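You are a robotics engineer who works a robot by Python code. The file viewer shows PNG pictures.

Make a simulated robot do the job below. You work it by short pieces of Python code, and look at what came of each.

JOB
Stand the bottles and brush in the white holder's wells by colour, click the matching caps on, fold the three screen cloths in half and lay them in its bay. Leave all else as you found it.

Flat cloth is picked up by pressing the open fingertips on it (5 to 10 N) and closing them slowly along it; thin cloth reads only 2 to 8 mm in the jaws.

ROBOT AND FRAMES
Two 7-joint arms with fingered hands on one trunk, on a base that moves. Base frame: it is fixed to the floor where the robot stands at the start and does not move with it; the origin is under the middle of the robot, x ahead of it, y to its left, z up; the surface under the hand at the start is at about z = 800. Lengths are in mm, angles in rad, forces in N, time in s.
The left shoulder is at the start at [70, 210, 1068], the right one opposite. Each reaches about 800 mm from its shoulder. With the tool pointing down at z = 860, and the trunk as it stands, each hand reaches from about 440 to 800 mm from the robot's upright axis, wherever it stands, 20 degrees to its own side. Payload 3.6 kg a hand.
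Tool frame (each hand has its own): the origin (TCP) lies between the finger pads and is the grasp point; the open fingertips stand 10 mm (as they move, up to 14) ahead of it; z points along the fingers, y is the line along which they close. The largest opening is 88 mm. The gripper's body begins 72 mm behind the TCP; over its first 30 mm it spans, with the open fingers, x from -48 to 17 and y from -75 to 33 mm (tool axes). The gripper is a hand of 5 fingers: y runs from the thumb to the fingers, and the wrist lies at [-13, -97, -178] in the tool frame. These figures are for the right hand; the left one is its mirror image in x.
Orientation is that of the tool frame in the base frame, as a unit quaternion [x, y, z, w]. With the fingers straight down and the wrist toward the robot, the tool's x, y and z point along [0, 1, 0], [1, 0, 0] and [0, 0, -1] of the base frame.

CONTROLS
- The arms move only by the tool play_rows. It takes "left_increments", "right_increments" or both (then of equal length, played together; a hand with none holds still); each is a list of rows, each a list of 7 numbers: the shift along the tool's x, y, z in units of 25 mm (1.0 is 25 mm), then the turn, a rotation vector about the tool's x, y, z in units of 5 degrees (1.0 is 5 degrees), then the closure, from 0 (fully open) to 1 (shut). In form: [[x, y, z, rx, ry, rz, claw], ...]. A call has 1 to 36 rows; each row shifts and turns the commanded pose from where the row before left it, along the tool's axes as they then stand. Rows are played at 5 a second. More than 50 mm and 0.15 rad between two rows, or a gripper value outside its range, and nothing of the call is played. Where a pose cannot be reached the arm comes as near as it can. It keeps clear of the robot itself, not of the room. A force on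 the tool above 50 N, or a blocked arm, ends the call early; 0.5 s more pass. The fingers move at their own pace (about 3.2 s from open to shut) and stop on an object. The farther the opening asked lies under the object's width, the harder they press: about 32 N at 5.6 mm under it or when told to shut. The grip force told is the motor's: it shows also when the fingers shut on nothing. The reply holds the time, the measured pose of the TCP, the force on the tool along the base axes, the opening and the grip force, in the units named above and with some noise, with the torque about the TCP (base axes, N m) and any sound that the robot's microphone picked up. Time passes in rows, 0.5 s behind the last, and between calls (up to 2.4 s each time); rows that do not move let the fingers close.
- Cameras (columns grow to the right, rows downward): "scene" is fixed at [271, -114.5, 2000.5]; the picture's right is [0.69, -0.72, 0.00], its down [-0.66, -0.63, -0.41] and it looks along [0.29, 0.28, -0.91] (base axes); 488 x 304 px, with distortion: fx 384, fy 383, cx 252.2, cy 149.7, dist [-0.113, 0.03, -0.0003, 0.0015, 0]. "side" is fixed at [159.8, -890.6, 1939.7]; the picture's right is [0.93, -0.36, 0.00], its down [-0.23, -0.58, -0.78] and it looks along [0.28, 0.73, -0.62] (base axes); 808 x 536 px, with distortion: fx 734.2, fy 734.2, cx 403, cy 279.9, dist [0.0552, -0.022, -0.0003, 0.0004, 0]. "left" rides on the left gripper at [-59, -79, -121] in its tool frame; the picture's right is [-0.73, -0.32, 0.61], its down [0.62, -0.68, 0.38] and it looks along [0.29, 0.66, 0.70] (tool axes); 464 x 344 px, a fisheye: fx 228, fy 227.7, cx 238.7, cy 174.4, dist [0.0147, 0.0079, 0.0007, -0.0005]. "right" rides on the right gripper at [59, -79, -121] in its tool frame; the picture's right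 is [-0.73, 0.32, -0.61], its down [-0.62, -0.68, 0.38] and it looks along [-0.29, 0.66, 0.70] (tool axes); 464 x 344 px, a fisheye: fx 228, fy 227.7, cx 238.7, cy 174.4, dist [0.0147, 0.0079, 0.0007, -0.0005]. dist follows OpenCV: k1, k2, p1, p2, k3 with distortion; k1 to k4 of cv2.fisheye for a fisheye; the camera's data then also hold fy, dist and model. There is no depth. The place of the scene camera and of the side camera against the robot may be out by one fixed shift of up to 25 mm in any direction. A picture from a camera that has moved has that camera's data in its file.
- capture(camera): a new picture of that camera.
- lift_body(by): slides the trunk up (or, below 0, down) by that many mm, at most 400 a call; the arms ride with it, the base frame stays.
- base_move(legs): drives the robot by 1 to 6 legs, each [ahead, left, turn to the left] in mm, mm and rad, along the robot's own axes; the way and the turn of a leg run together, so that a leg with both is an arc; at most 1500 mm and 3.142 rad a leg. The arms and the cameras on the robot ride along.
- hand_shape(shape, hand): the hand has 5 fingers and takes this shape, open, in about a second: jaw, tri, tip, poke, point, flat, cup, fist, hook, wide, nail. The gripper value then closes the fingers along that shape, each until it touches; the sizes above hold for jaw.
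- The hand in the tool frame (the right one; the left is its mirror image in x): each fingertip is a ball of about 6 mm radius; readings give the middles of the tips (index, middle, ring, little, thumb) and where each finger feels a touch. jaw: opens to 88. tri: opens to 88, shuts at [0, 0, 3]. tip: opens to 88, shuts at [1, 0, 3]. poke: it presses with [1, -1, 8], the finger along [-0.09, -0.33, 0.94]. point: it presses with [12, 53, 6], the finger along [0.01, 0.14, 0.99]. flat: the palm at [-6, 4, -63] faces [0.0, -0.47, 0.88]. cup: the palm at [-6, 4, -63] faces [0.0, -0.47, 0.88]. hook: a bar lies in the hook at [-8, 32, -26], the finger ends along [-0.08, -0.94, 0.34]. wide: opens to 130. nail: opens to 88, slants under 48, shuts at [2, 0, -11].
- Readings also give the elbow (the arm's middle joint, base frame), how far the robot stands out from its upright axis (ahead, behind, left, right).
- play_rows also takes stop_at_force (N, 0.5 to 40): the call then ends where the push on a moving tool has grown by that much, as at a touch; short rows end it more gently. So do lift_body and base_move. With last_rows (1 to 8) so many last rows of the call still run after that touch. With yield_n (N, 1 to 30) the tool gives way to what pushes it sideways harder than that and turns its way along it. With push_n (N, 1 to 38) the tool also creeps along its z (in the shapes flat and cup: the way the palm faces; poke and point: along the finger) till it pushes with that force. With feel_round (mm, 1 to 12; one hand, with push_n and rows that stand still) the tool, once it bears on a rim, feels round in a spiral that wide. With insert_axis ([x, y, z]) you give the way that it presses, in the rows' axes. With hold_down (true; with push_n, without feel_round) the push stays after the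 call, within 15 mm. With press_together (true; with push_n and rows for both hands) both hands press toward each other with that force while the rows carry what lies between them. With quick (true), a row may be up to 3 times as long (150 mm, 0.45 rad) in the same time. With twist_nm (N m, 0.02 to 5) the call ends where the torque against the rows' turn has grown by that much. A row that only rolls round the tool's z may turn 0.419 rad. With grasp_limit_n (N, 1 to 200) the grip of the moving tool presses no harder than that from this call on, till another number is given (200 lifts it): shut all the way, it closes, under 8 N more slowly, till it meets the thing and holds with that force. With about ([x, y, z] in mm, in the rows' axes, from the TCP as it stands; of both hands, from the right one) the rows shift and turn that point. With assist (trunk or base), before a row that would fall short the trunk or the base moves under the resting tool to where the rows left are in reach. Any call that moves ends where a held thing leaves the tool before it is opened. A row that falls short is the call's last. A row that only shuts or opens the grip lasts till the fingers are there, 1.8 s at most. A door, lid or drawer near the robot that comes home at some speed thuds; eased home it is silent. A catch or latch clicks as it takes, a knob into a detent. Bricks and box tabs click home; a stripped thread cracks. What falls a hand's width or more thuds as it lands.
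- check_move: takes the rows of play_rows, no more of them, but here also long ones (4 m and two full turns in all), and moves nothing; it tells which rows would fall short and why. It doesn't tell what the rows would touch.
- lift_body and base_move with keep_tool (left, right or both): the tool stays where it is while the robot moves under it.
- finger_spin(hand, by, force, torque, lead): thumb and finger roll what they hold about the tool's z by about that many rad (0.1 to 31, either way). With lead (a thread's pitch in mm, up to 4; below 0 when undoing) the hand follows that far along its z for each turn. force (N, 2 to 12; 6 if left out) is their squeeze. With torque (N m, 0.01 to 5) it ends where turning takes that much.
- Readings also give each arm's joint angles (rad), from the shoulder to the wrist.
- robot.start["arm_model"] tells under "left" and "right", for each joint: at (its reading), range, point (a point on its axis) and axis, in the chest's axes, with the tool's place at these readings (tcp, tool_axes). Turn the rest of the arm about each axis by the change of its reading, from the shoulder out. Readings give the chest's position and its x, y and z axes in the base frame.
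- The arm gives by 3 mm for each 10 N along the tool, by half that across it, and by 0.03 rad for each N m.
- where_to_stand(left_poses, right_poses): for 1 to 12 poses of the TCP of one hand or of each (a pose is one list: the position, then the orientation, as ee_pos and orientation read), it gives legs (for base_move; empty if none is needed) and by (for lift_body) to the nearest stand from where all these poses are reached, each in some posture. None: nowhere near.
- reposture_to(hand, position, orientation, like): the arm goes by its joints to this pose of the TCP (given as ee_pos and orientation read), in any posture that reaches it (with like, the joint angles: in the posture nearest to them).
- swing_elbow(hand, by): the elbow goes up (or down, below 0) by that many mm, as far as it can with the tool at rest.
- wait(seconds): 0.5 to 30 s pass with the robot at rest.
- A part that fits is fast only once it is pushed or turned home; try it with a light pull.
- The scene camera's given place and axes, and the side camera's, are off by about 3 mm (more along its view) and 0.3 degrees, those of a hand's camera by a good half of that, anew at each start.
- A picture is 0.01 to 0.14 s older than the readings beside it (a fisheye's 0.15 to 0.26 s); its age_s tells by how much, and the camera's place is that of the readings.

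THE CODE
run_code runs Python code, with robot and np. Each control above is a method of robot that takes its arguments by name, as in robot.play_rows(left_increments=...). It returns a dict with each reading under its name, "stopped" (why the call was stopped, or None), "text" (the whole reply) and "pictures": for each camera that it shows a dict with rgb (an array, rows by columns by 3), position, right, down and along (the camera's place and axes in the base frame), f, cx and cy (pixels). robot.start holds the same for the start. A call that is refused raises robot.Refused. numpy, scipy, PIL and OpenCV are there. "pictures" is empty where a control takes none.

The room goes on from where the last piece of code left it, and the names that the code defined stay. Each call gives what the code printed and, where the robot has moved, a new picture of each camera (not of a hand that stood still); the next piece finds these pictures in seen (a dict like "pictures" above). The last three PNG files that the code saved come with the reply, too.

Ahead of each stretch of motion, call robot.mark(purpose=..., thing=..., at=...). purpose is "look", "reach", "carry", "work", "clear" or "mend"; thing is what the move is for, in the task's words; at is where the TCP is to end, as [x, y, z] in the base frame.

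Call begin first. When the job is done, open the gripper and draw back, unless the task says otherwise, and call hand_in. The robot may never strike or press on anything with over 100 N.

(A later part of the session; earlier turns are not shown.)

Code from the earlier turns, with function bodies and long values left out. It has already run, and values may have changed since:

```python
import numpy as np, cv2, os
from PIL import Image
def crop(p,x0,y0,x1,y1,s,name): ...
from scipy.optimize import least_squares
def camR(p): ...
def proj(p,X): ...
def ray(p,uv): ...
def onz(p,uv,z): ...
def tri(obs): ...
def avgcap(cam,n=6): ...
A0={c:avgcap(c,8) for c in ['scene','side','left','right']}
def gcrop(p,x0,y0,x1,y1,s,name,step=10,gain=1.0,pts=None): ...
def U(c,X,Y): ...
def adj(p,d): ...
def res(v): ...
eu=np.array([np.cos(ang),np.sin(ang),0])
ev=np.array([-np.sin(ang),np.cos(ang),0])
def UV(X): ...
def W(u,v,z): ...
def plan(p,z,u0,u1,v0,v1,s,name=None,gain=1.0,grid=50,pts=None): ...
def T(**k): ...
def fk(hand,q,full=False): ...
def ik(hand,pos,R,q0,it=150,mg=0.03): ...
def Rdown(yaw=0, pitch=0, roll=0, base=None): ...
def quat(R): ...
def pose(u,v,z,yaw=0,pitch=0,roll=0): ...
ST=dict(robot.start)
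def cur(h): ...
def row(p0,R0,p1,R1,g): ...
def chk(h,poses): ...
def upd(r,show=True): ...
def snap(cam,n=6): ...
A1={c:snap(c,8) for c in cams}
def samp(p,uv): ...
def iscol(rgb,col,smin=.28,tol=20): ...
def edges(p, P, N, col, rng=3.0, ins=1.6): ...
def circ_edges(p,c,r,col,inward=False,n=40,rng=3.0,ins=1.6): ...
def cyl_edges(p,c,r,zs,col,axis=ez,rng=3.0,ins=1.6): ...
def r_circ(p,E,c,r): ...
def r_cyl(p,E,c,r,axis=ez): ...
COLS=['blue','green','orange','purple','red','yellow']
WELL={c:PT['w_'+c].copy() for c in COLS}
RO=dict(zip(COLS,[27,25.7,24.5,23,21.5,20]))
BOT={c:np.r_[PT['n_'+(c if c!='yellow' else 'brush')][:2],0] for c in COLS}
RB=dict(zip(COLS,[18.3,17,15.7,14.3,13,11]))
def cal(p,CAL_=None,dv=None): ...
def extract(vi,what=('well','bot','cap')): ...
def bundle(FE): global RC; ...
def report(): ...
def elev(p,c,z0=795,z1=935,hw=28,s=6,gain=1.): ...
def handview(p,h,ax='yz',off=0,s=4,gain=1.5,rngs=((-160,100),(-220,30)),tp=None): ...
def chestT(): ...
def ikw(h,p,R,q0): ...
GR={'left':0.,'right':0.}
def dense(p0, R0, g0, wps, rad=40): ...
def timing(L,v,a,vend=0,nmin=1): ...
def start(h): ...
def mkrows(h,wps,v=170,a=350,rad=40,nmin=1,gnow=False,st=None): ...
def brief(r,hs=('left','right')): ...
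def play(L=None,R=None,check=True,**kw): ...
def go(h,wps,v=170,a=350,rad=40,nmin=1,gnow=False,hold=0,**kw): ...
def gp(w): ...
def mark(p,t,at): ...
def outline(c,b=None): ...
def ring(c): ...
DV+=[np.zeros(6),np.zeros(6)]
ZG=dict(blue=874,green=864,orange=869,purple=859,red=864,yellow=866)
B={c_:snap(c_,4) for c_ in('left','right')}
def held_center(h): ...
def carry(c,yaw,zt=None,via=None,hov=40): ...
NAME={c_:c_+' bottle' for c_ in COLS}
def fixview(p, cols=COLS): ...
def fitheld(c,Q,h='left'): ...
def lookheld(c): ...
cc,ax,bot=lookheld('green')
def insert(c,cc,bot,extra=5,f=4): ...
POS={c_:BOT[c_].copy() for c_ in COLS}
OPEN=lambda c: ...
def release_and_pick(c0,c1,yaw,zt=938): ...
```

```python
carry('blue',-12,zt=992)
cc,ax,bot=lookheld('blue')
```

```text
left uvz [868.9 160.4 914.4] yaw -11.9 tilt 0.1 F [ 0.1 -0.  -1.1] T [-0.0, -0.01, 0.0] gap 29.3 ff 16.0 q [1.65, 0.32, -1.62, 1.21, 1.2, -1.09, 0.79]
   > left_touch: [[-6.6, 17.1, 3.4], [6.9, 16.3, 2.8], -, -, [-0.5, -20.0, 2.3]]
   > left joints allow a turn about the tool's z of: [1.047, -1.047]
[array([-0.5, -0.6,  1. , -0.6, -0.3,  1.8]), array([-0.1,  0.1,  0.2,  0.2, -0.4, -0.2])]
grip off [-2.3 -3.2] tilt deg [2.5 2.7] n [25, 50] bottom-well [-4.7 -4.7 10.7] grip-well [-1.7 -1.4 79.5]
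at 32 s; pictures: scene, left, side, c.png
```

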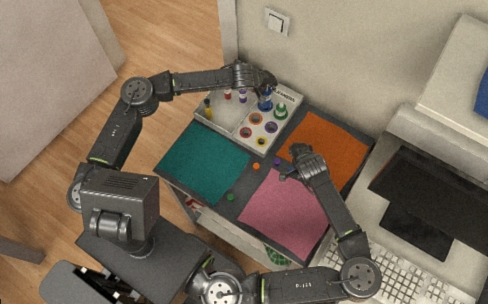

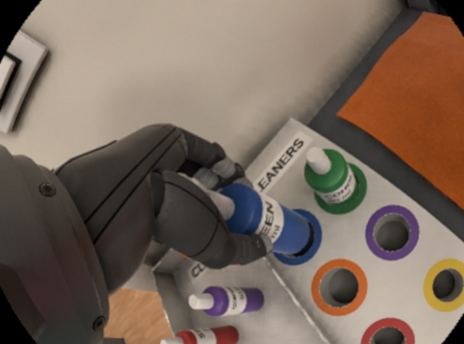

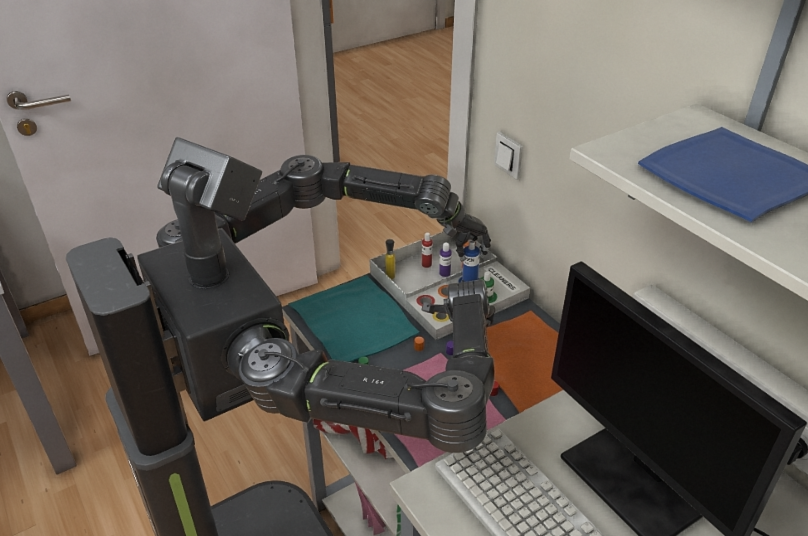

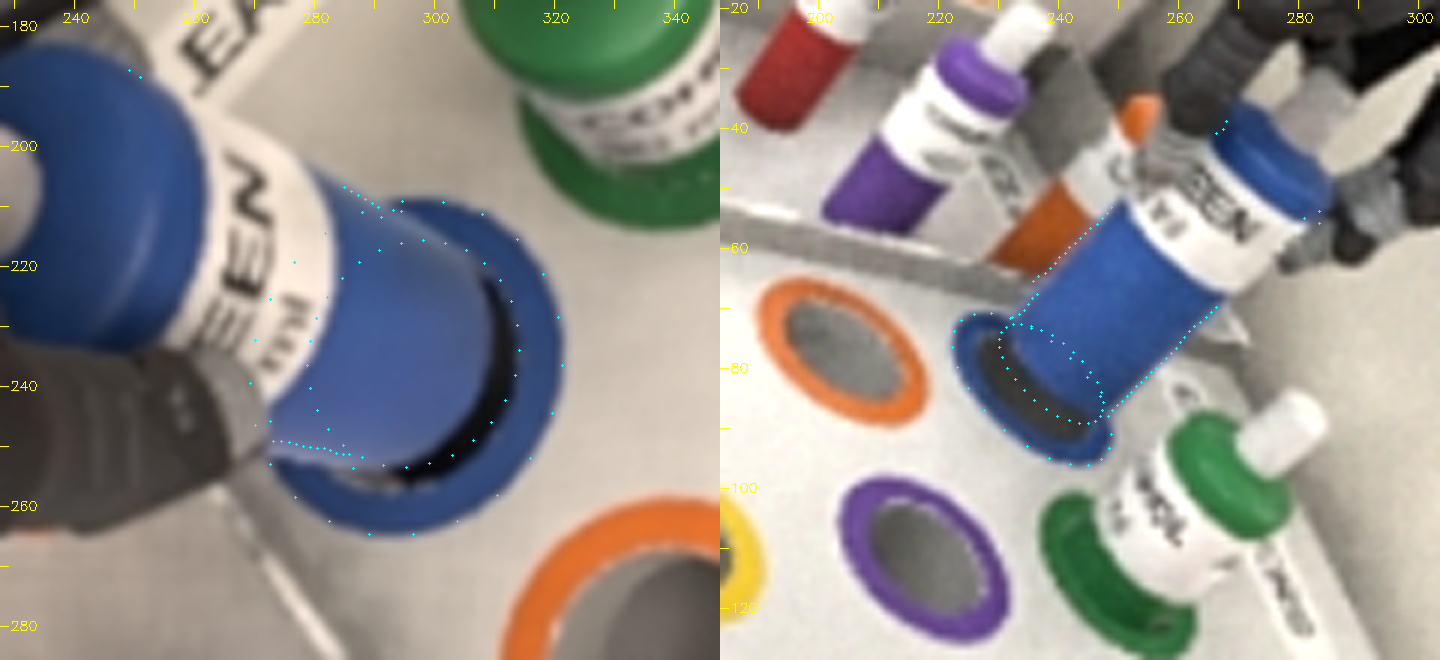

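```python
def fitheld(c,Q,h='left'):
    t,R=cur(h);c0=t+R@np.r_[held_center(h)[0],0];L=ZG[c]-804.5
    x=np.zeros(5+len(Q))
    def model(x):
        ax=-R[:,2]+x[2]*eu+x[3]*ev;ax/=np.linalg.norm(ax);cc=c0+x[0]*eu+x[1]*ev;return cc,ax,cc-ax*(L+x[4])
    for it in range(3):
        cc,ax,bot=model(x);zs=np.r_[np.arange(-L+12,-22 if c!='yellow' else -8,2.),np.arange(9,13,2.) if c!='yellow' else []]
        Es=[cyl_edges(q,cc,RB[c],zs,c,axis=ax,rng=3) for q in Q];Eb=[]
        for q in Q:
            E=circ_edges(q,bot,RB[c],c,n=60,rng=3.5)
            if len(E):
                X=onz(q,E,bot[2])-bot;w=q['position']-bot;w[2]=0;E=E[(X@w)/np.linalg.norm(X,axis=1)/np.linalg.norm(w)>.6]
            Eb.append(E)
        def f(x):
            cc,ax,bot=model(x)
            return np.concatenate([r_cyl(q,E,cc,RB[c]+x[5+i],ax)/.3*.45 for i,(q,E) in enumerate(zip(Q,Es)) if len(E)]+[r_circ(q,E,bot,RB[c]+x[5+i])/.3*.6 for i,(q,E) in enumerate(zip(Q,Eb)) if len(E)]+[x[:2]/.8,x[2:4]/.02,x[4:5]/.6,x[5:]/.3])
        x=least_squares(f,x,loss='soft_l1').x
    cc,ax,bot=model(x)
    print('grip off',x[:2].round(2),'dL',x[4].round(1),'tilt deg',np.degrees(np.array([ax@eu,ax@ev])).round(2),'n',[len(E) for E in Es+Eb],'bottom-well',(UV(bot)-UV(WELL[c])).round(2),'grip-well',(UV(cc)-UV(WELL[c])).round(2))
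    return cc,ax,bot,[np.vstack([a,b]) for a,b in zip(Es,Eb)]
cc,ax,bot=lookheld('blue')
```

```text
[array([-0.5, -0.6,  1. , -0.6, -0.3,  1.7]), array([-0.1,  0.1,  0.2,  0.2, -0.3, -0.2])]
grip off [-2.3 -3.3] dL -4.5 tilt deg [0.9 1.3] n [20, 40, 15, 18] bottom-well [-2.8 -3.  14.6] grip-well [-1.8 -1.5 79.5]
at 32 s; pictures: c.png
```

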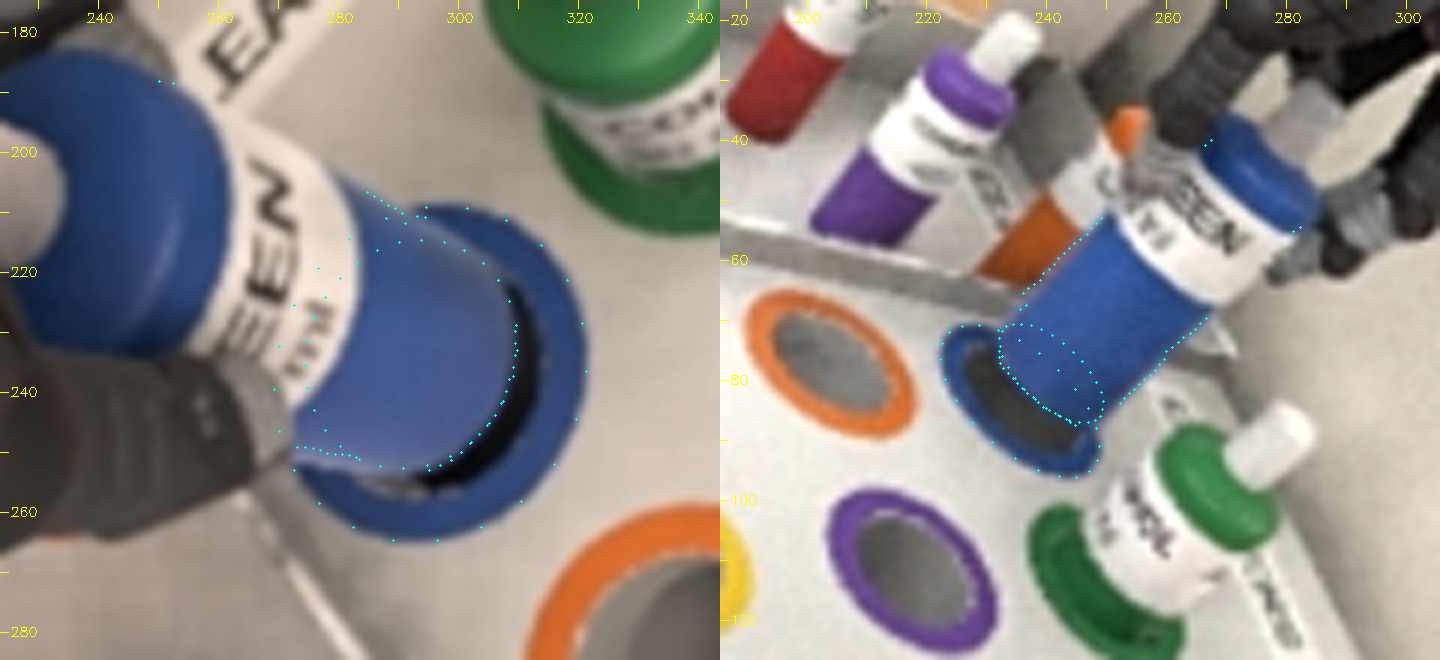

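```python
r=insert('blue',cc,bot)
```

```text
STOPPED: stopped in row 10 (left hand): the force on the tool changed by as much as was asked; the commanded pose now lies on the row's line, as far along as the tool got
left uvz [871.4 162.8 874.6] yaw -11.9 tilt 0.1 F [-1.2 -1.   0.7] T [-0.05, -0.04, 0.01] gap 29.4 ff 15.6 q [1.6, 0.32, -1.67, 1.2, 1.18, -1.01, 0.82]
   > left_touch: [[-6.7, 16.4, 2.5], [5.5, 16.9, 2.6], -, -, [0.5, -19.5, 1.9]]
   > left joints allow a turn about the tool's z of: [1.047, -1.222]
   > stopped in row 10 (left hand): the force on the tool changed by as much as was asked; the commanded pose now lies on the row's line, as far along as the tool got
at 35 s; pictures: scene, left, side
```

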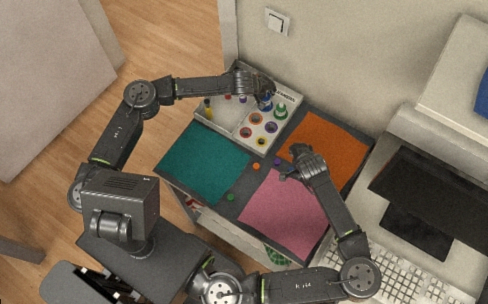

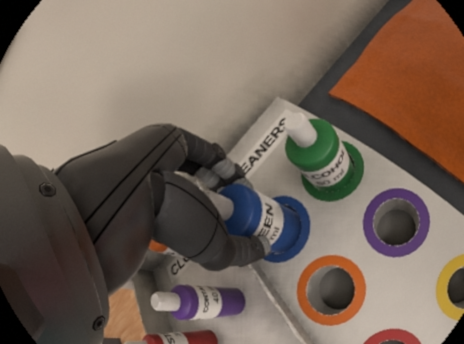

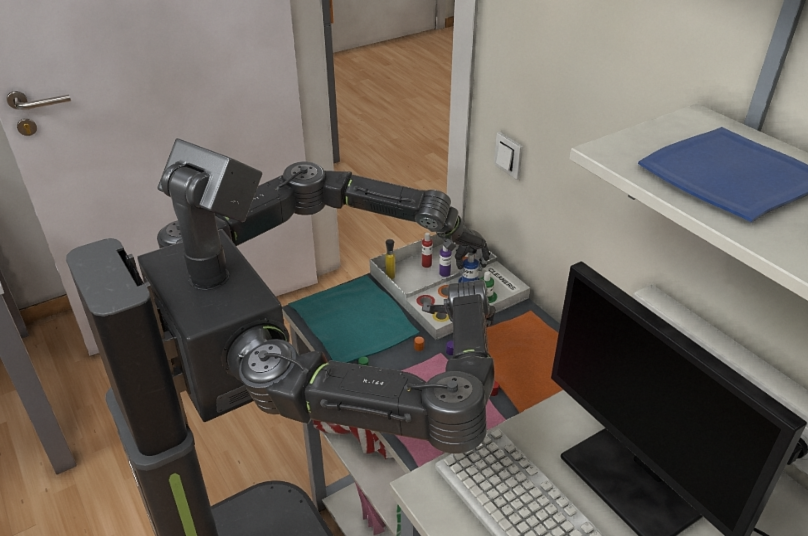

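```python
def release_and_pick(c0,c1,yaw,zt=938):
    p,R=cur('left');POS[c0]=WELL[c0]*[1,1,0]
    mark('clear',NAME[c0],p)
    pg=BOT[c1]+[0,0,ZG[c1]]+W(1.0,.3,0)+Rdown(yaw)@[0,.8,0]
    play(L=[[0]*6+[OPEN(c0)]])
    mark('reach',NAME[c1],pg)
    r1=mkrows('left',[(np.r_[p[:2],zt],R,OPEN(c0),18),(np.r_[pg[:2],zt],Rdown(yaw),OPEN(c1),18),(pg,Rdown(yaw),OPEN(c1))],v=150)
    r=play(L=r1+[[0]*6+[OPEN(c1)],[0]*6+[1.]],grasp_limit_n=16)
    return r
def carry(c,yaw,zt=None,via=None,hov=37):
    p,R=cur('left');R1=Rdown(yaw)
    tp=WELL[c]*[1,1,0]+[0,0,ZG[c]+hov]+W(1.3,1.3,0)+R1@[0,1.,0]
    zt=ZG[c]+66 if zt is None else zt
    wp=[(np.r_[p[:2],zt],R,1.,22)]+[(W(u,v,zt),R1,1.,40) for u,v in (via or [])]+[(np.r_[tp[:2],zt],R1,1.,22),(tp,R1,1.)]
    mark('carry',NAME[c],WELL[c]*[1,1,0]+[0,0,ZG[c]])
    return go('left',wp,v=160)
import inspect
_fh=fitheld
ZFLOOR=808.5
def fitheld(c,Q,h='left'):
    z=ZG[c];ZG[c]=z-(ZFLOOR-804.5)
    try: return _fh(c,Q,h)
    finally: ZG[c]=z
r=release_and_pick('blue','orange',-28,zt=946)
assert not r['stopped'] and 20<ST['left_finger_gap']<30
carry('orange',-40,zt=984)
cc,ax,bot=lookheld('orange')
```

```text
left uvz [871.6 163.  874.7] yaw -11.9 tilt 0.1 F [-0.2  0.6  0.1] T [-0.08, -0.03, -0.04] gap 48.2 ff 0.0 q [1.6, 0.32, -1.67, 1.2, 1.17, -1.01, 0.82]
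   > left_mean force: [-0.27, -0.11, 0.29]
   > right_mean force: [1.79, -1.43, 0.38]
   > left joints allow a turn about the tool's z of: [1.047, -1.222]
left uvz [922.6 236.3 869. ] yaw -28.0 tilt 0.3 F [-0.5  0.2  0.2] T [-0.03, -0.05, -0.01] gap 23.7 ff 15.6 q [1.52, 0.32, -1.51, 0.8, 1.51, -0.92, -0.01]
   > left_mean force: [-0.78, -0.03, -0.01]
   > left_touch: [[-4.4, 15.1, 3.3], [6.0, 15.5, 3.2], -, -, [-0.5, -15.4, 2.3]]
   > right_mean force: [1.99, -1.37, -0.08]
   > left joints allow a turn about the tool's z of: [0.349, -1.222]
left uvz [805.4 160.9 906.3] yaw -39.9 tilt 0.1 F [-1.  -0.4 -0.8] T [0.0, -0.13, 0.03] gap 23.5 ff 16.0 q [1.59, 0.52, -1.54, 1.49, 1.38, -1.0, 0.34]
   > left_touch: [[-4.8, 14.9, 2.9], [4.9, 14.6, 3.2], -, -, [0.4, -16.3, 1.8]]
   > left joints allow a turn about the tool's z of: [1.047, -1.92]
[array([-0. ,  0.1,  4.3,  0.4, -0.9,  1.6]), array([-0.2,  0.2,  0.1,  0.2, -0.4, -0.5])]
grip off [0.2 1.2] dL -2.6 tilt deg [0.8 0.1] n [16, 31, 16, 17] bottom-well [ 0.5  1.7 13.6] grip-well [ 1.2  1.7 71.4]
at 44 s; pictures: scene, left, side, c.png
```

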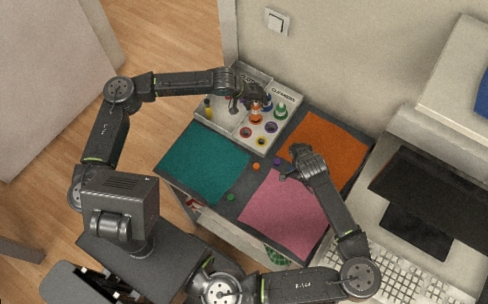

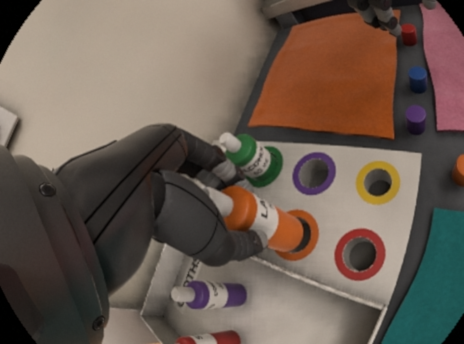

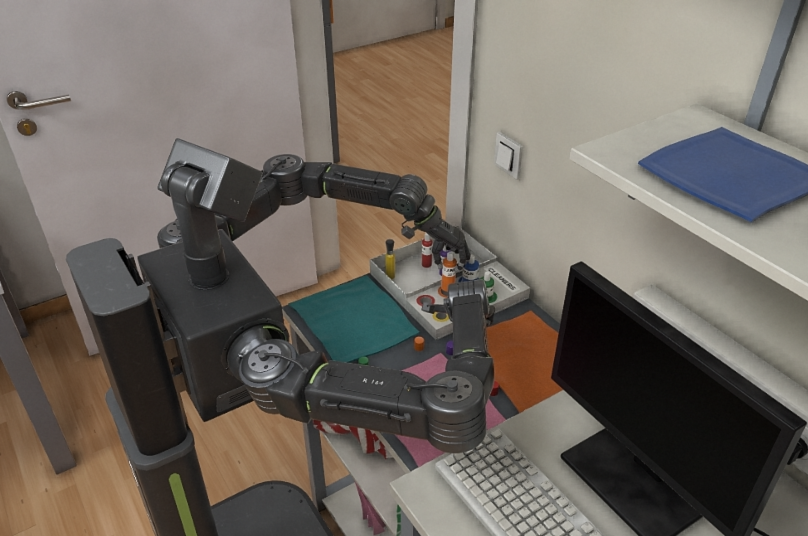

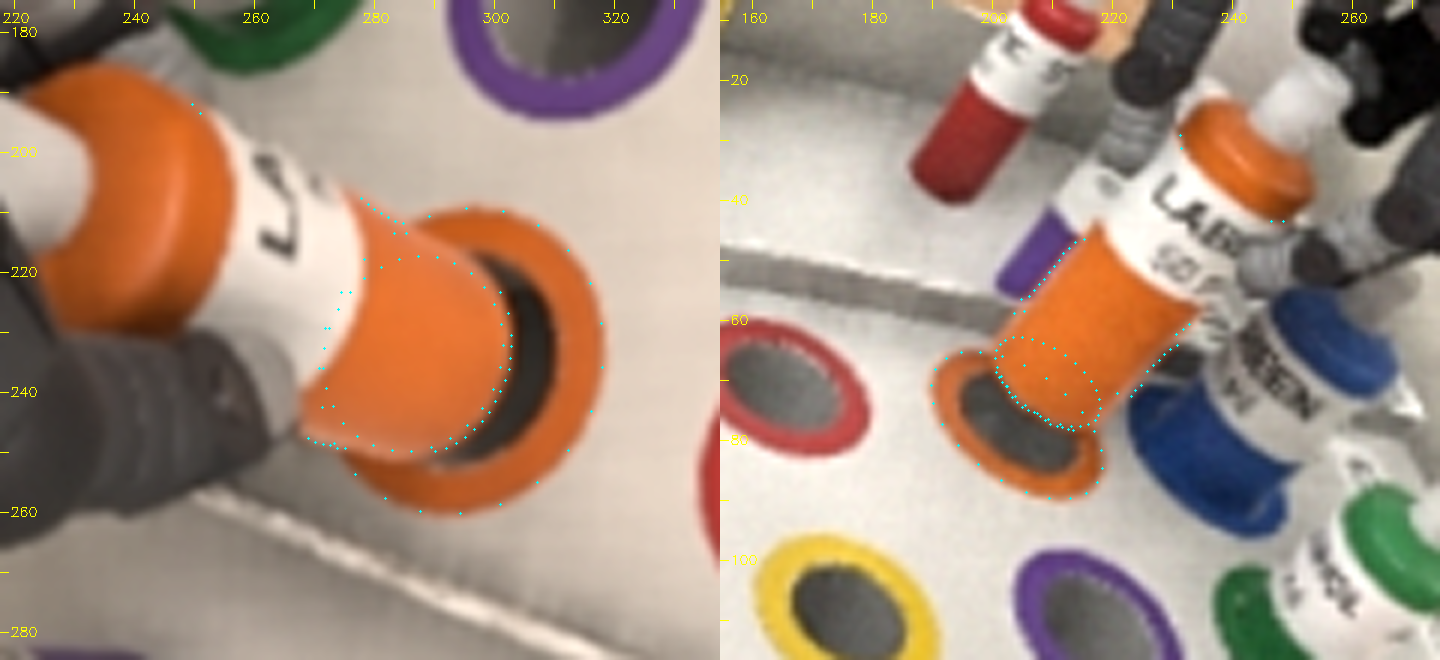

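```python
cc,ax,bot=lookheld('orange')
p=robot.capture(camera='left')['pictures']['left'];t,R=cur('left');print(R.T@(p['position']-t),p['age_s'])
```

```text
[array([-0. ,  0.1,  4.3,  0.4, -0.9,  1.6]), array([-0.2,  0.2,  0.1,  0.1, -0.4, -0.5])]
grip off [0.  1.3] dL -2.7 tilt deg [0.6 0.1] n [17, 30, 17, 17] bottom-well [ 0.5  1.6 13.6] grip-well [ 1.1  1.8 71.4]
[ -58.7  -79.2 -120.7] 0.238
at 44 s; pictures: c.png
```

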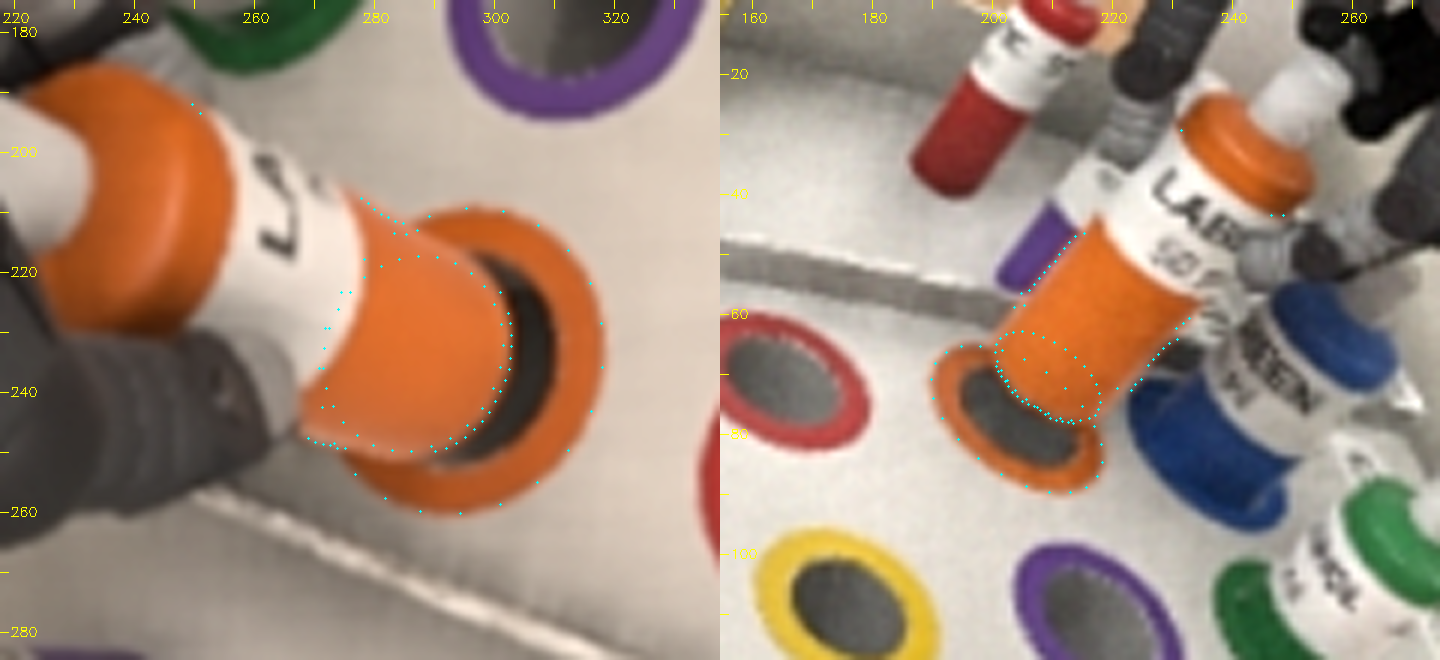

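```python
r=insert('orange',cc,bot)
```

```text
STOPPED: stopped in row 10 (left hand): the force on the tool changed by as much as was asked; the commanded pose now lies on the row's line, as far along as the tool got
left uvz [805.  159.2 868.6] yaw -39.9 tilt 0.1 F [-0.1  0.3  0.6] T [-0.05, -0.02, -0.02] gap 23.9 ff 16.5 q [1.55, 0.52, -1.59, 1.49, 1.34, -0.93, 0.36]
   > left_touch: [[-5.5, 15.0, 2.7], [7.3, 14.0, 3.4], -, -, [-0.4, -15.7, 1.8]]
   > left joints allow a turn about the tool's z of: [1.047, -1.92]
   > stopped in row 10 (left hand): the force on the tool changed by as much as was asked; the commanded pose now lies on the row's line, as far along as the tool got
at 47 s; pictures: scene, left, side
```

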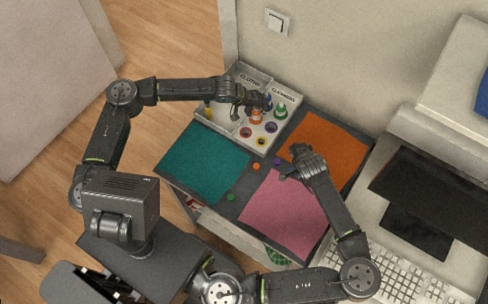

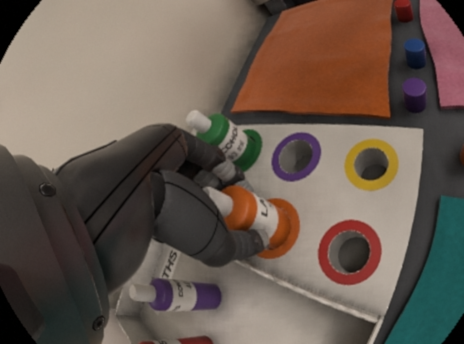

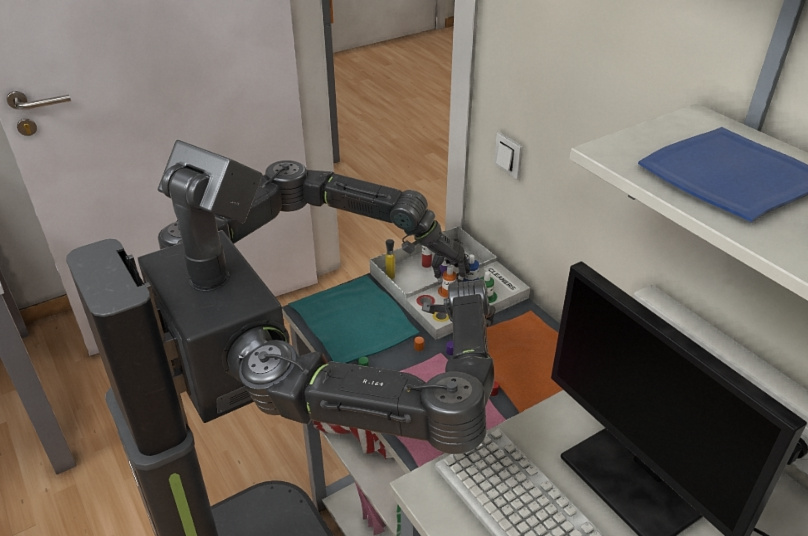

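```python
ZG['purple']=860
def carry(c,yaw,zt=None,via=None,hov=35):
    p,R=cur('left');R1=Rdown(yaw)
    tp=WELL[c]*[1,1,0]+[0,0,ZG[c]+hov]+W(.8,.5,0)+R1@[0,1.,0]
    zt=ZG[c]+66 if zt is None else zt
    wp=[(np.r_[p[:2],zt],R,1.,22)]+[(W(u,v,zt),R1,1.,40) for u,v in (via or [])]+[(np.r_[tp[:2],zt],R1,1.,22),(tp,R1,1.)]
    mark('carry',NAME[c],WELL[c]*[1,1,0]+[0,0,ZG[c]])
    return go('left',wp,v=160,hold=1)
r=release_and_pick('orange','purple',-35,zt=944)
assert not r['stopped'] and 16<ST['left_finger_gap']<27
carry('purple',-42,zt=978)
cc,ax,bot=lookheld('purple')
```

```text
left uvz [804.8 159.2 868.7] yaw -39.9 tilt 0.1 F [-0.1  0.1  0. ] T [0.01, -0.01, -0.01] gap 43.3 ff 0.1 q [1.55, 0.52, -1.59, 1.49, 1.34, -0.93, 0.36]
   > left_mean force: [-0.12, 0.44, 0.17]
   > right_mean force: [2.35, -1.51, 0.17]
   > left joints allow a turn about the tool's z of: [1.047, -1.92]
left uvz [860.2 248.6 859. ] yaw -35.0 tilt 0.1 F [-0.1  0.6  0. ] T [-0.05, -0.02, -0.01] gap 21.1 ff 12.9 q [1.5, 0.58, -1.54, 1.26, 1.46, -0.9, 0.09]
   > left_mean force: [-0.11, 0.5, 0.06]
   > left_touch: [[-7.2, 12.5, 3.0], [5.5, 12.6, 2.8], -, -, [-0.1, -13.2, 2.1]]
   > right_mean force: [2.0, -1.49, 0.12]
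   > left joints allow a turn about the tool's z of: [0.873, -1.92]
left uvz [805.9  96.1 895.9] yaw -42.1 tilt 0.3 F [-0.   0.3 -0.1] T [-0.01, 0.01, -0.01] gap 19.9 ff 16.0 q [1.62, 0.35, -1.59, 1.38, 1.39, -0.96, 0.38]
   > left_touch: [[-6.9, 12.5, 2.6], [6.0, 12.7, 3.6], -, -, [-1.1, -13.6, 3.4]]
   > left joints allow a turn about the tool's z of: [1.047, -1.745]
[array([-0.5,  0.4,  7.9,  1.3,  0.2,  1.2]), array([-0.3,  0.1,  0. ,  1.5, -0.6, -0.1])]
grip off [-0.2  0.2] dL -6.2 tilt deg [ 0.8 -0.2] n [10, 20, 15, 17] bottom-well [ 0.5 -1.4 15.7] grip-well [ 1.1 -1.5 61. ]
at 56 s; pictures: scene, left, side, c.png
```

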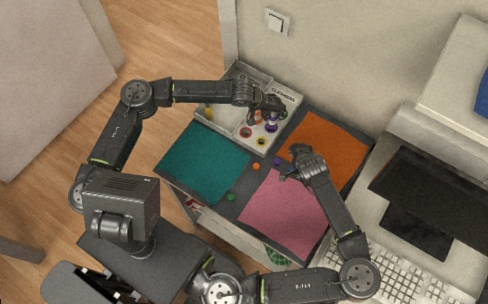

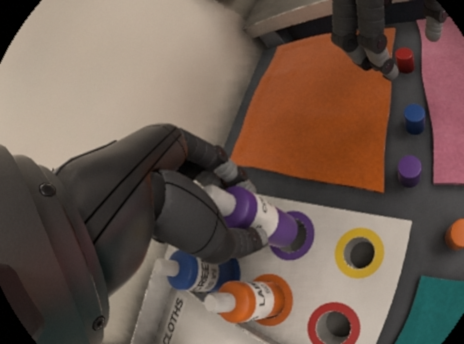

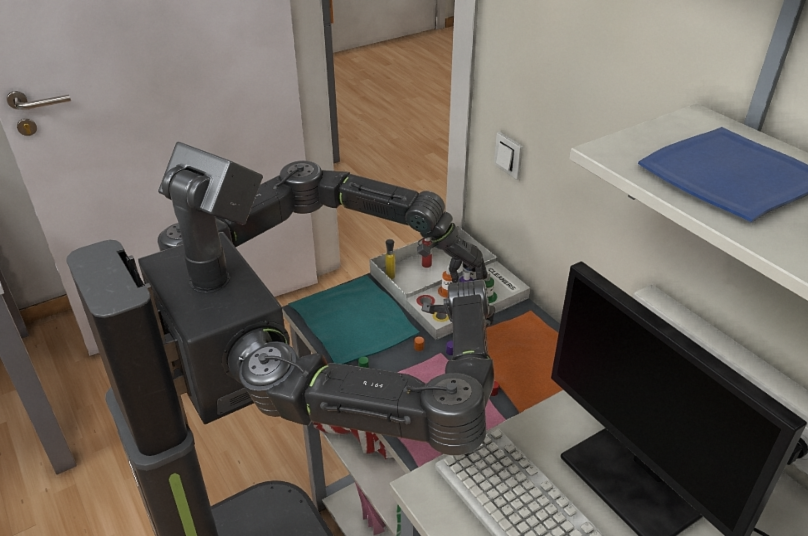

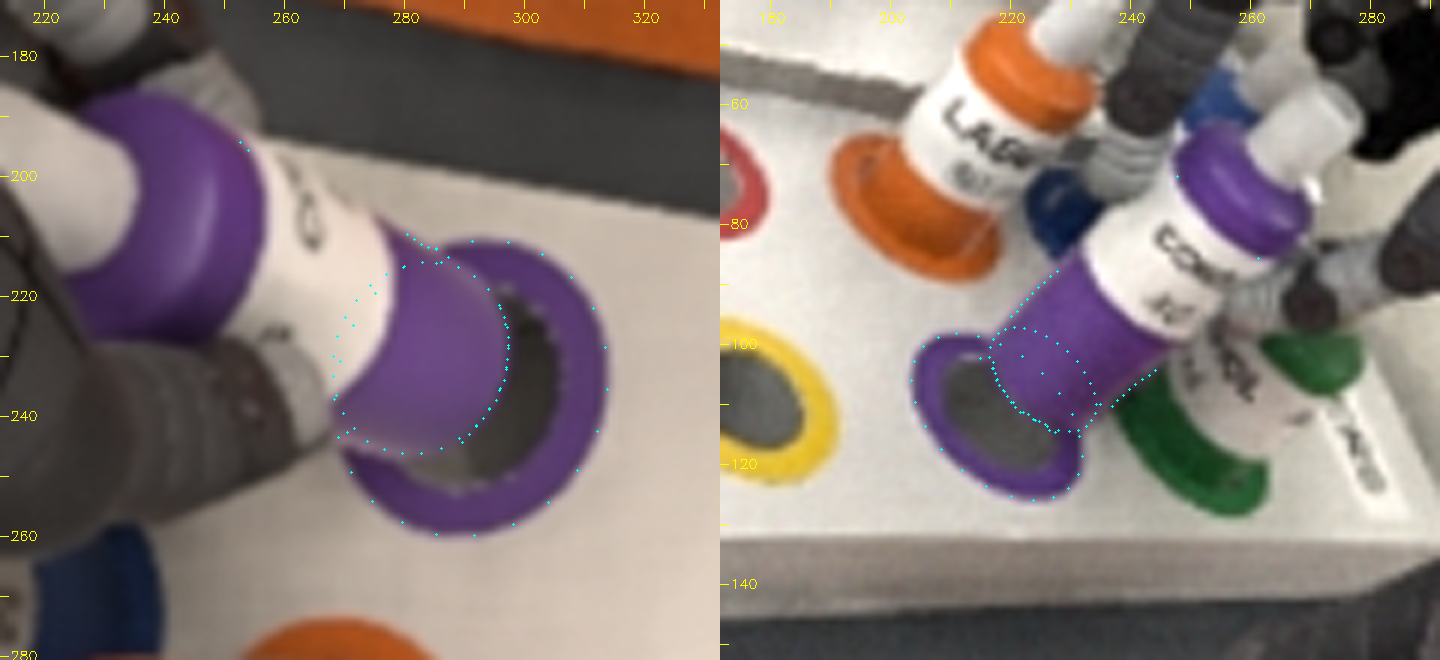

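```python
def rest(t=.5,hs=('left','right')):
    r=upd(robot.wait(seconds=t),False);brief(r,hs)
rest()
cc,ax,bot=lookheld('purple')
```

```text
left uvz [805.8  96.1 896. ] yaw -42.1 tilt 0.3 F [-0.7  0.6 -0.8] T [-0.08, -0.09, 0.01] gap 19.9 ff 15.9 q [1.62, 0.35, -1.59, 1.38, 1.39, -0.96, 0.38]
right uvz [708.  -42.8 900.4] yaw 39.9 tilt 0.3 F [ 1.4 -1.4 -0.3] T [0.22, 0.12, 0.13] gap 40.6 ff 0.0 q [1.83, 1.01, -1.82, 1.99, -1.66, 0.86, -2.81]
   > left_mean force: [-0.35, 0.44, -0.53]
   > left_touch: [[-6.9, 12.7, 3.2], [6.1, 13.4, 3.8], -, -, [-0.8, -13.8, 3.2]]
   > right_mean force: [1.72, -1.0, -0.26]
[array([-0. ,  0. ,  1.4,  0.1, -0.7,  1.2]), array([-0.1,  0. ,  0.2,  0.5, -0.8,  0.1])]
grip off [-0.1 -0.5] dL -0.6 tilt deg [ 0.4 -0.5] n [6, 22, 17, 17] bottom-well [ 0.8 -1.8 10.2] grip-well [ 1.2 -2.3 61.1]
at 57 s; pictures: scene, side, c.png
```

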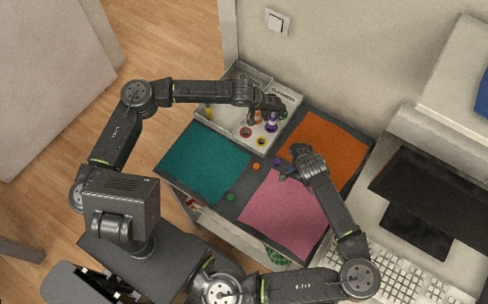

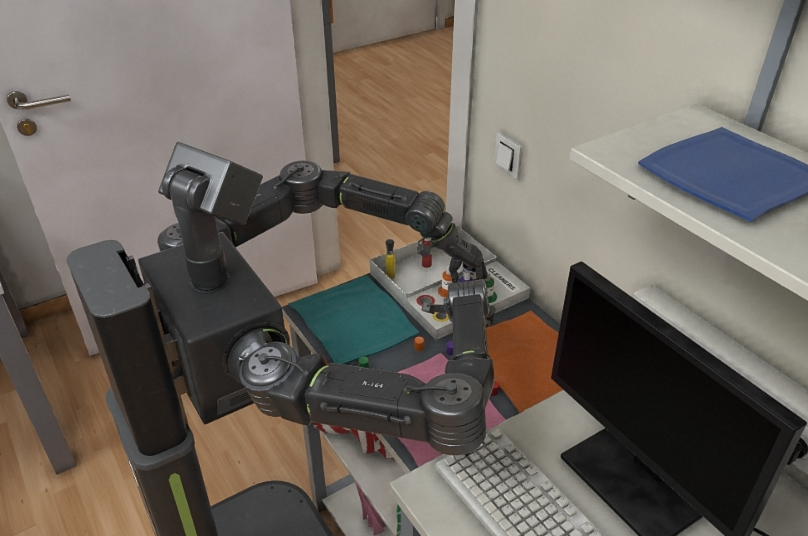

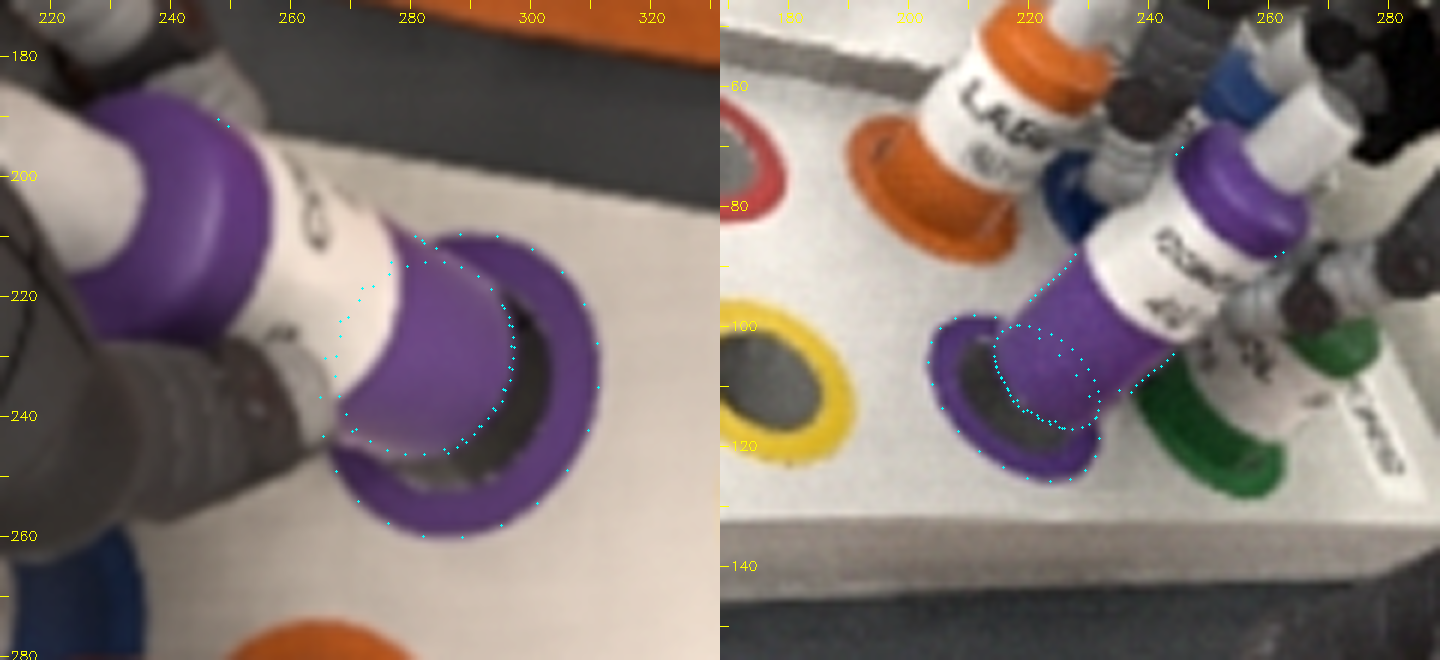

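```python
r=insert('purple',cc,bot)
```

```text
STOPPED: stopped in row 9 (left hand): the force on the tool changed by as much as was asked; the commanded pose now lies on the row's line, as far along as the tool got
left uvz [805.3  98.  858.7] yaw -42.1 tilt 0.3 F [ 0.3 -0.2  0. ] T [-0.01, 0.0, -0.01] gap 20.0 ff 16.4 q [1.55, 0.35, -1.61, 1.39, 1.33, -0.91, 0.39]
   > left_touch: [[-7.4, 13.2, 2.9], [5.9, 13.4, 3.2], -, -, [-1.2, -14.0, 3.5]]
   > left joints allow a turn about the tool's z of: [1.047, -1.745]
   > stopped in row 9 (left hand): the force on the tool changed by as much as was asked; the commanded pose now lies on the row's line, as far along as the tool got
at 59 s; pictures: scene, left, side
```

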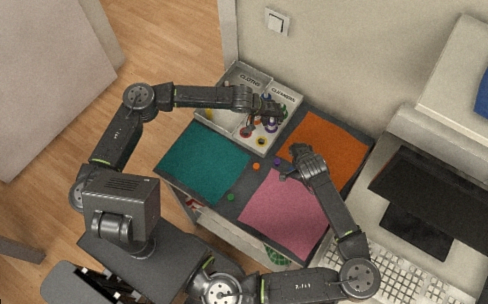

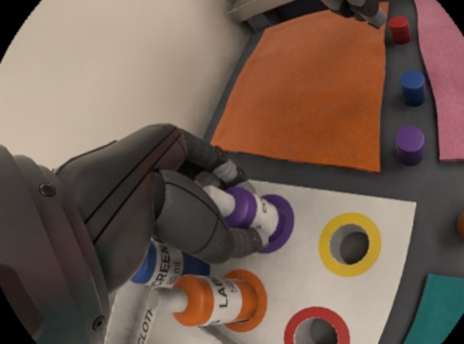

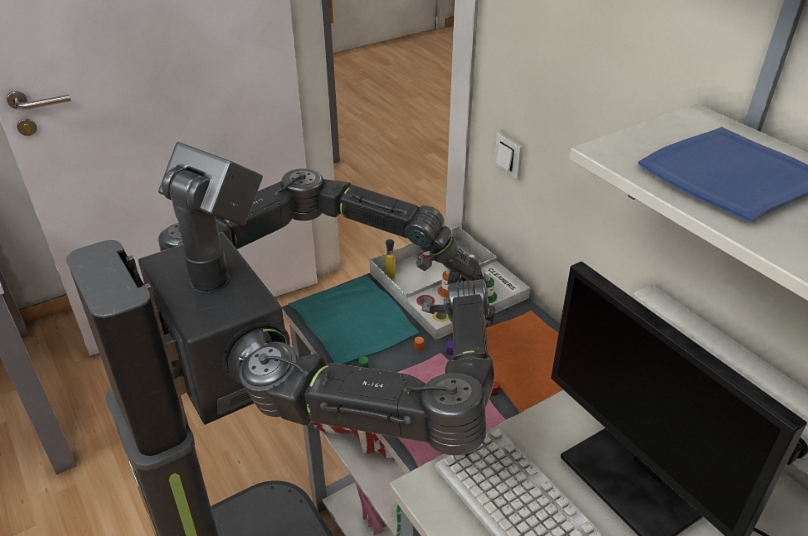

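```python
r=release_and_pick('purple','red',-32,zt=944)
assert not r['stopped'] and 13<ST['left_finger_gap']<24
carry('red',-42,zt=938)
rest(hs=('left',))
cc,ax,bot=lookheld('red')
```

```text
left uvz [805.1  98.1 858.8] yaw -42.1 tilt 0.3 F [-0.2  0.5  0. ] T [-0.06, -0.04, 0.0] gap 42.0 ff 0.1 q [1.55, 0.35, -1.61, 1.39, 1.32, -0.91, 0.4]
   > left_mean force: [0.22, 0.07, -0.03]
   > right_mean force: [1.63, -1.15, 0.47]
   > left joints allow a turn about the tool's z of: [1.047, -1.745]
left uvz [842.  302.2 863.8] yaw -32.2 tilt 0.2 F [ 0.3 -0.5  0.5] T [0.07, 0.07, 0.03] gap 17.6 ff 16.1 q [1.5, 0.74, -1.54, 1.38, 1.46, -0.9, 0.11]
   > left_mean force: [0.43, 0.19, 0.54]
   > left_touch: [[-7.0, 11.6, 2.9], [4.9, 11.6, 2.3], -, -, [-0.2, -11.8, 2.4]]
   > right_mean force: [2.09, -1.27, 0.06]
   > left joints allow a turn about the tool's z of: [0.873, -1.92]
left uvz [742.5 159.3 899. ] yaw -41.6 tilt 0.1 F [0.6 0.4 0.1] T [-0.04, 0.07, -0.02] gap 17.4 ff 15.8 q [1.6, 0.63, -1.58, 1.79, 1.29, -1.0, 0.53]
   > left_touch: [[-7.4, 12.4, 3.2], [5.5, 12.6, 3.0], -, -, [-0.5, -13.2, 3.2]]
   > left joints allow a turn about the tool's z of: [1.396, -2.094]
left uvz [742.5 159.5 898.9] yaw -41.6 tilt 0.1 F [-0.1  0.1  0.1] T [0.01, -0.0, 0.01] gap 17.4 ff 15.8 q [1.6, 0.63, -1.58, 1.79, 1.29, -1.0, 0.53]
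   > left_mean force: [0.09, 0.09, 0.07]
   > left_touch: [[-6.7, 11.7, 2.6], [5.5, 11.9, 3.1], -, -, [-1.2, -13.7, 3.1]]
   > right_mean force: [2.2, -1.49, 0.06]
[array([ 0.3, -0.1,  0.8, -0. , -1.5, -0.1]), array([-0. ,  0.2,  0. ,  0.4, -0.3, -0.7])]
grip off [ 0.  -0.8] dL 0.0 tilt deg [ 1.6 -1.3] n [17, 26, 13, 18] bottom-well [ 0.4 -1.7  8.5] grip-well [ 1.9 -2.9 64. ]
at 70 s; pictures: scene, left, side, c.png
```

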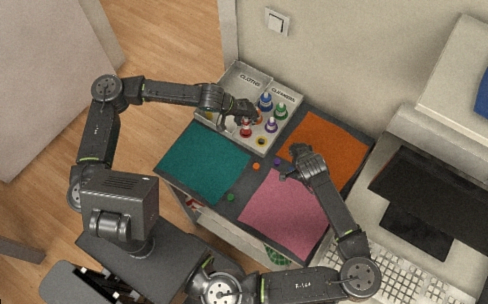

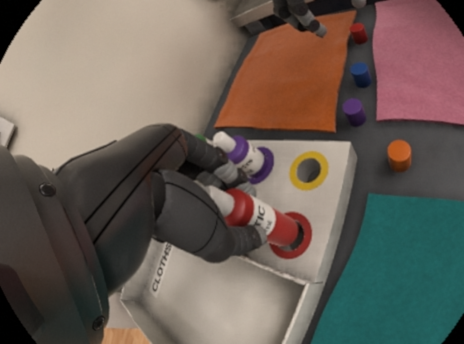

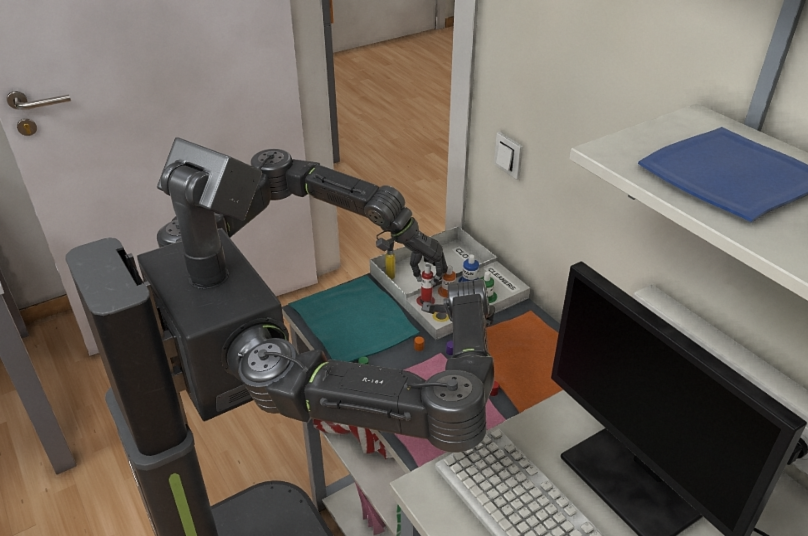

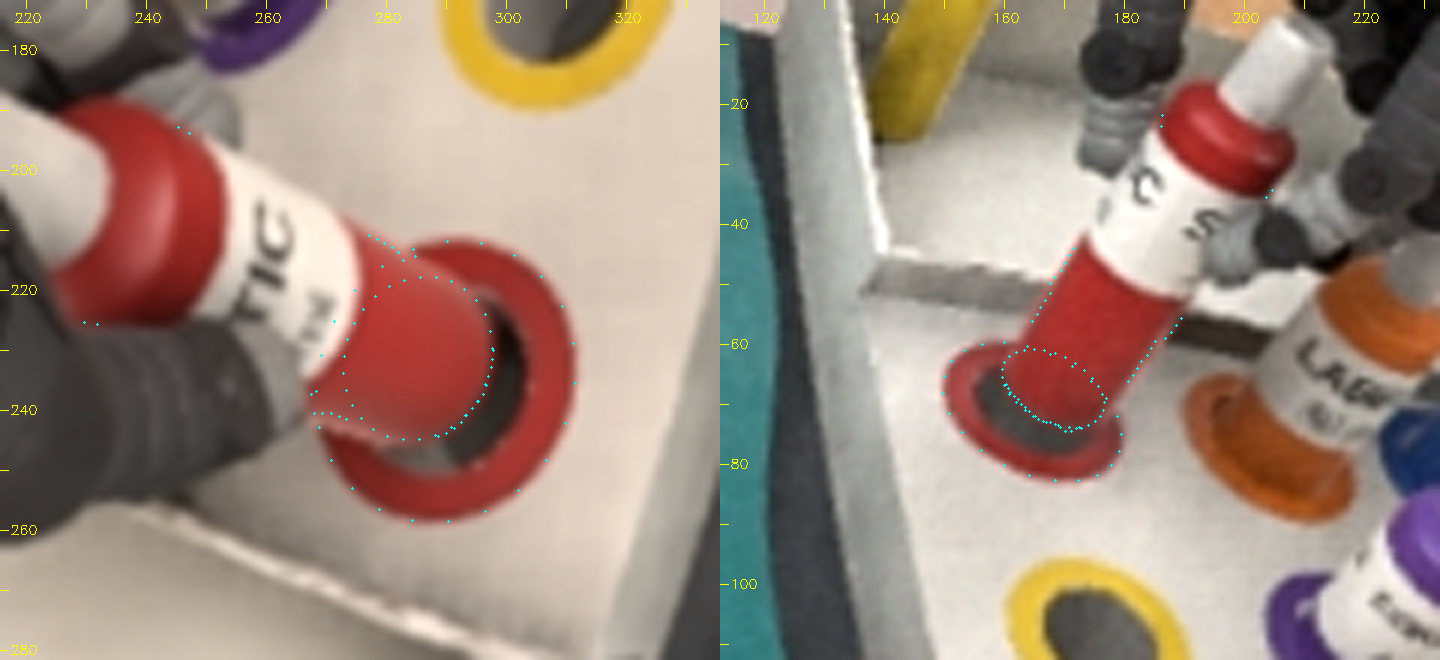

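```python
r=insert('red',cc,bot)
```

```text
STOPPED: stopped in row 9 (left hand): the force on the tool changed by as much as was asked; the commanded pose now lies on the row's line, as far along as the tool got
left uvz [742.1 161.2 863.1] yaw -41.6 tilt 0.1 F [-0.7  0.5  0.6] T [-0.07, -0.08, -0.01] gap 17.5 ff 16.4 q [1.53, 0.64, -1.6, 1.79, 1.21, -0.95, 0.54]
   > left_touch: [[-5.9, 10.8, 3.3], [5.2, 11.5, 3.0], -, -, [-1.1, -13.2, 3.4]]
   > left joints allow a turn about the tool's z of: [1.396, -2.094]
   > stopped in row 9 (left hand): the force on the tool changed by as much as was asked; the commanded pose now lies on the row's line, as far along as the tool got
at 72 s; pictures: scene, left, side
```

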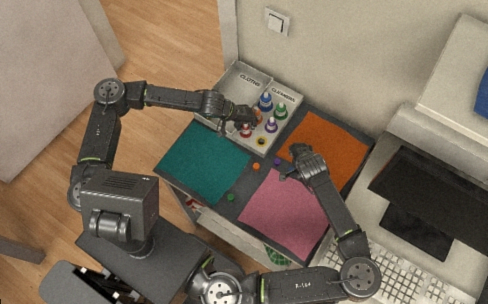

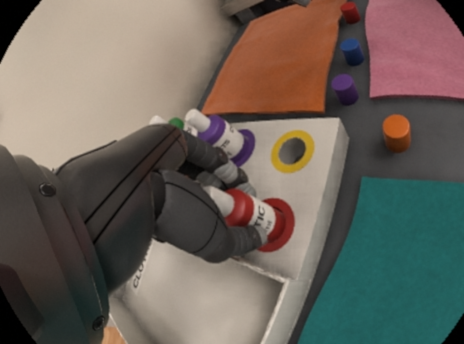

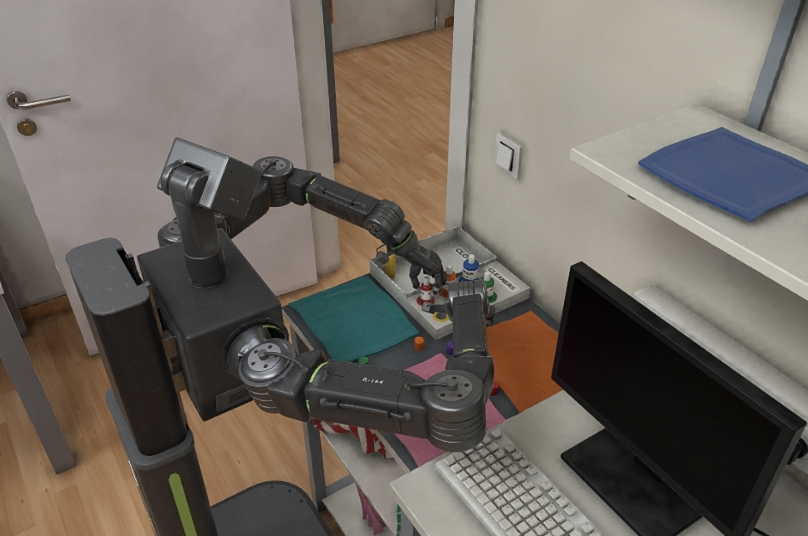

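```python
pr=cal(snap('right',4));ps=cal(snap('side',4))
Image.fromarray(np.hstack([handview(pr,'left',s=5,gain=2.2,rngs=((-70,70),(-100,40))),handview(ps,'left',s=5,gain=2,rngs=((-70,70),(-100,40)))])).save('a.png')
Image.fromarray(np.hstack([elev(cal(A0['side']),BOT['yellow'],hw=22),elev(cal(A1['left'],dv=DV[4]),BOT['yellow'],hw=22),elev(cal(B['left']),BOT['yellow'],hw=22)])).save('b.png')
```

```text
at 72 s; pictures: a.png, b.png
```

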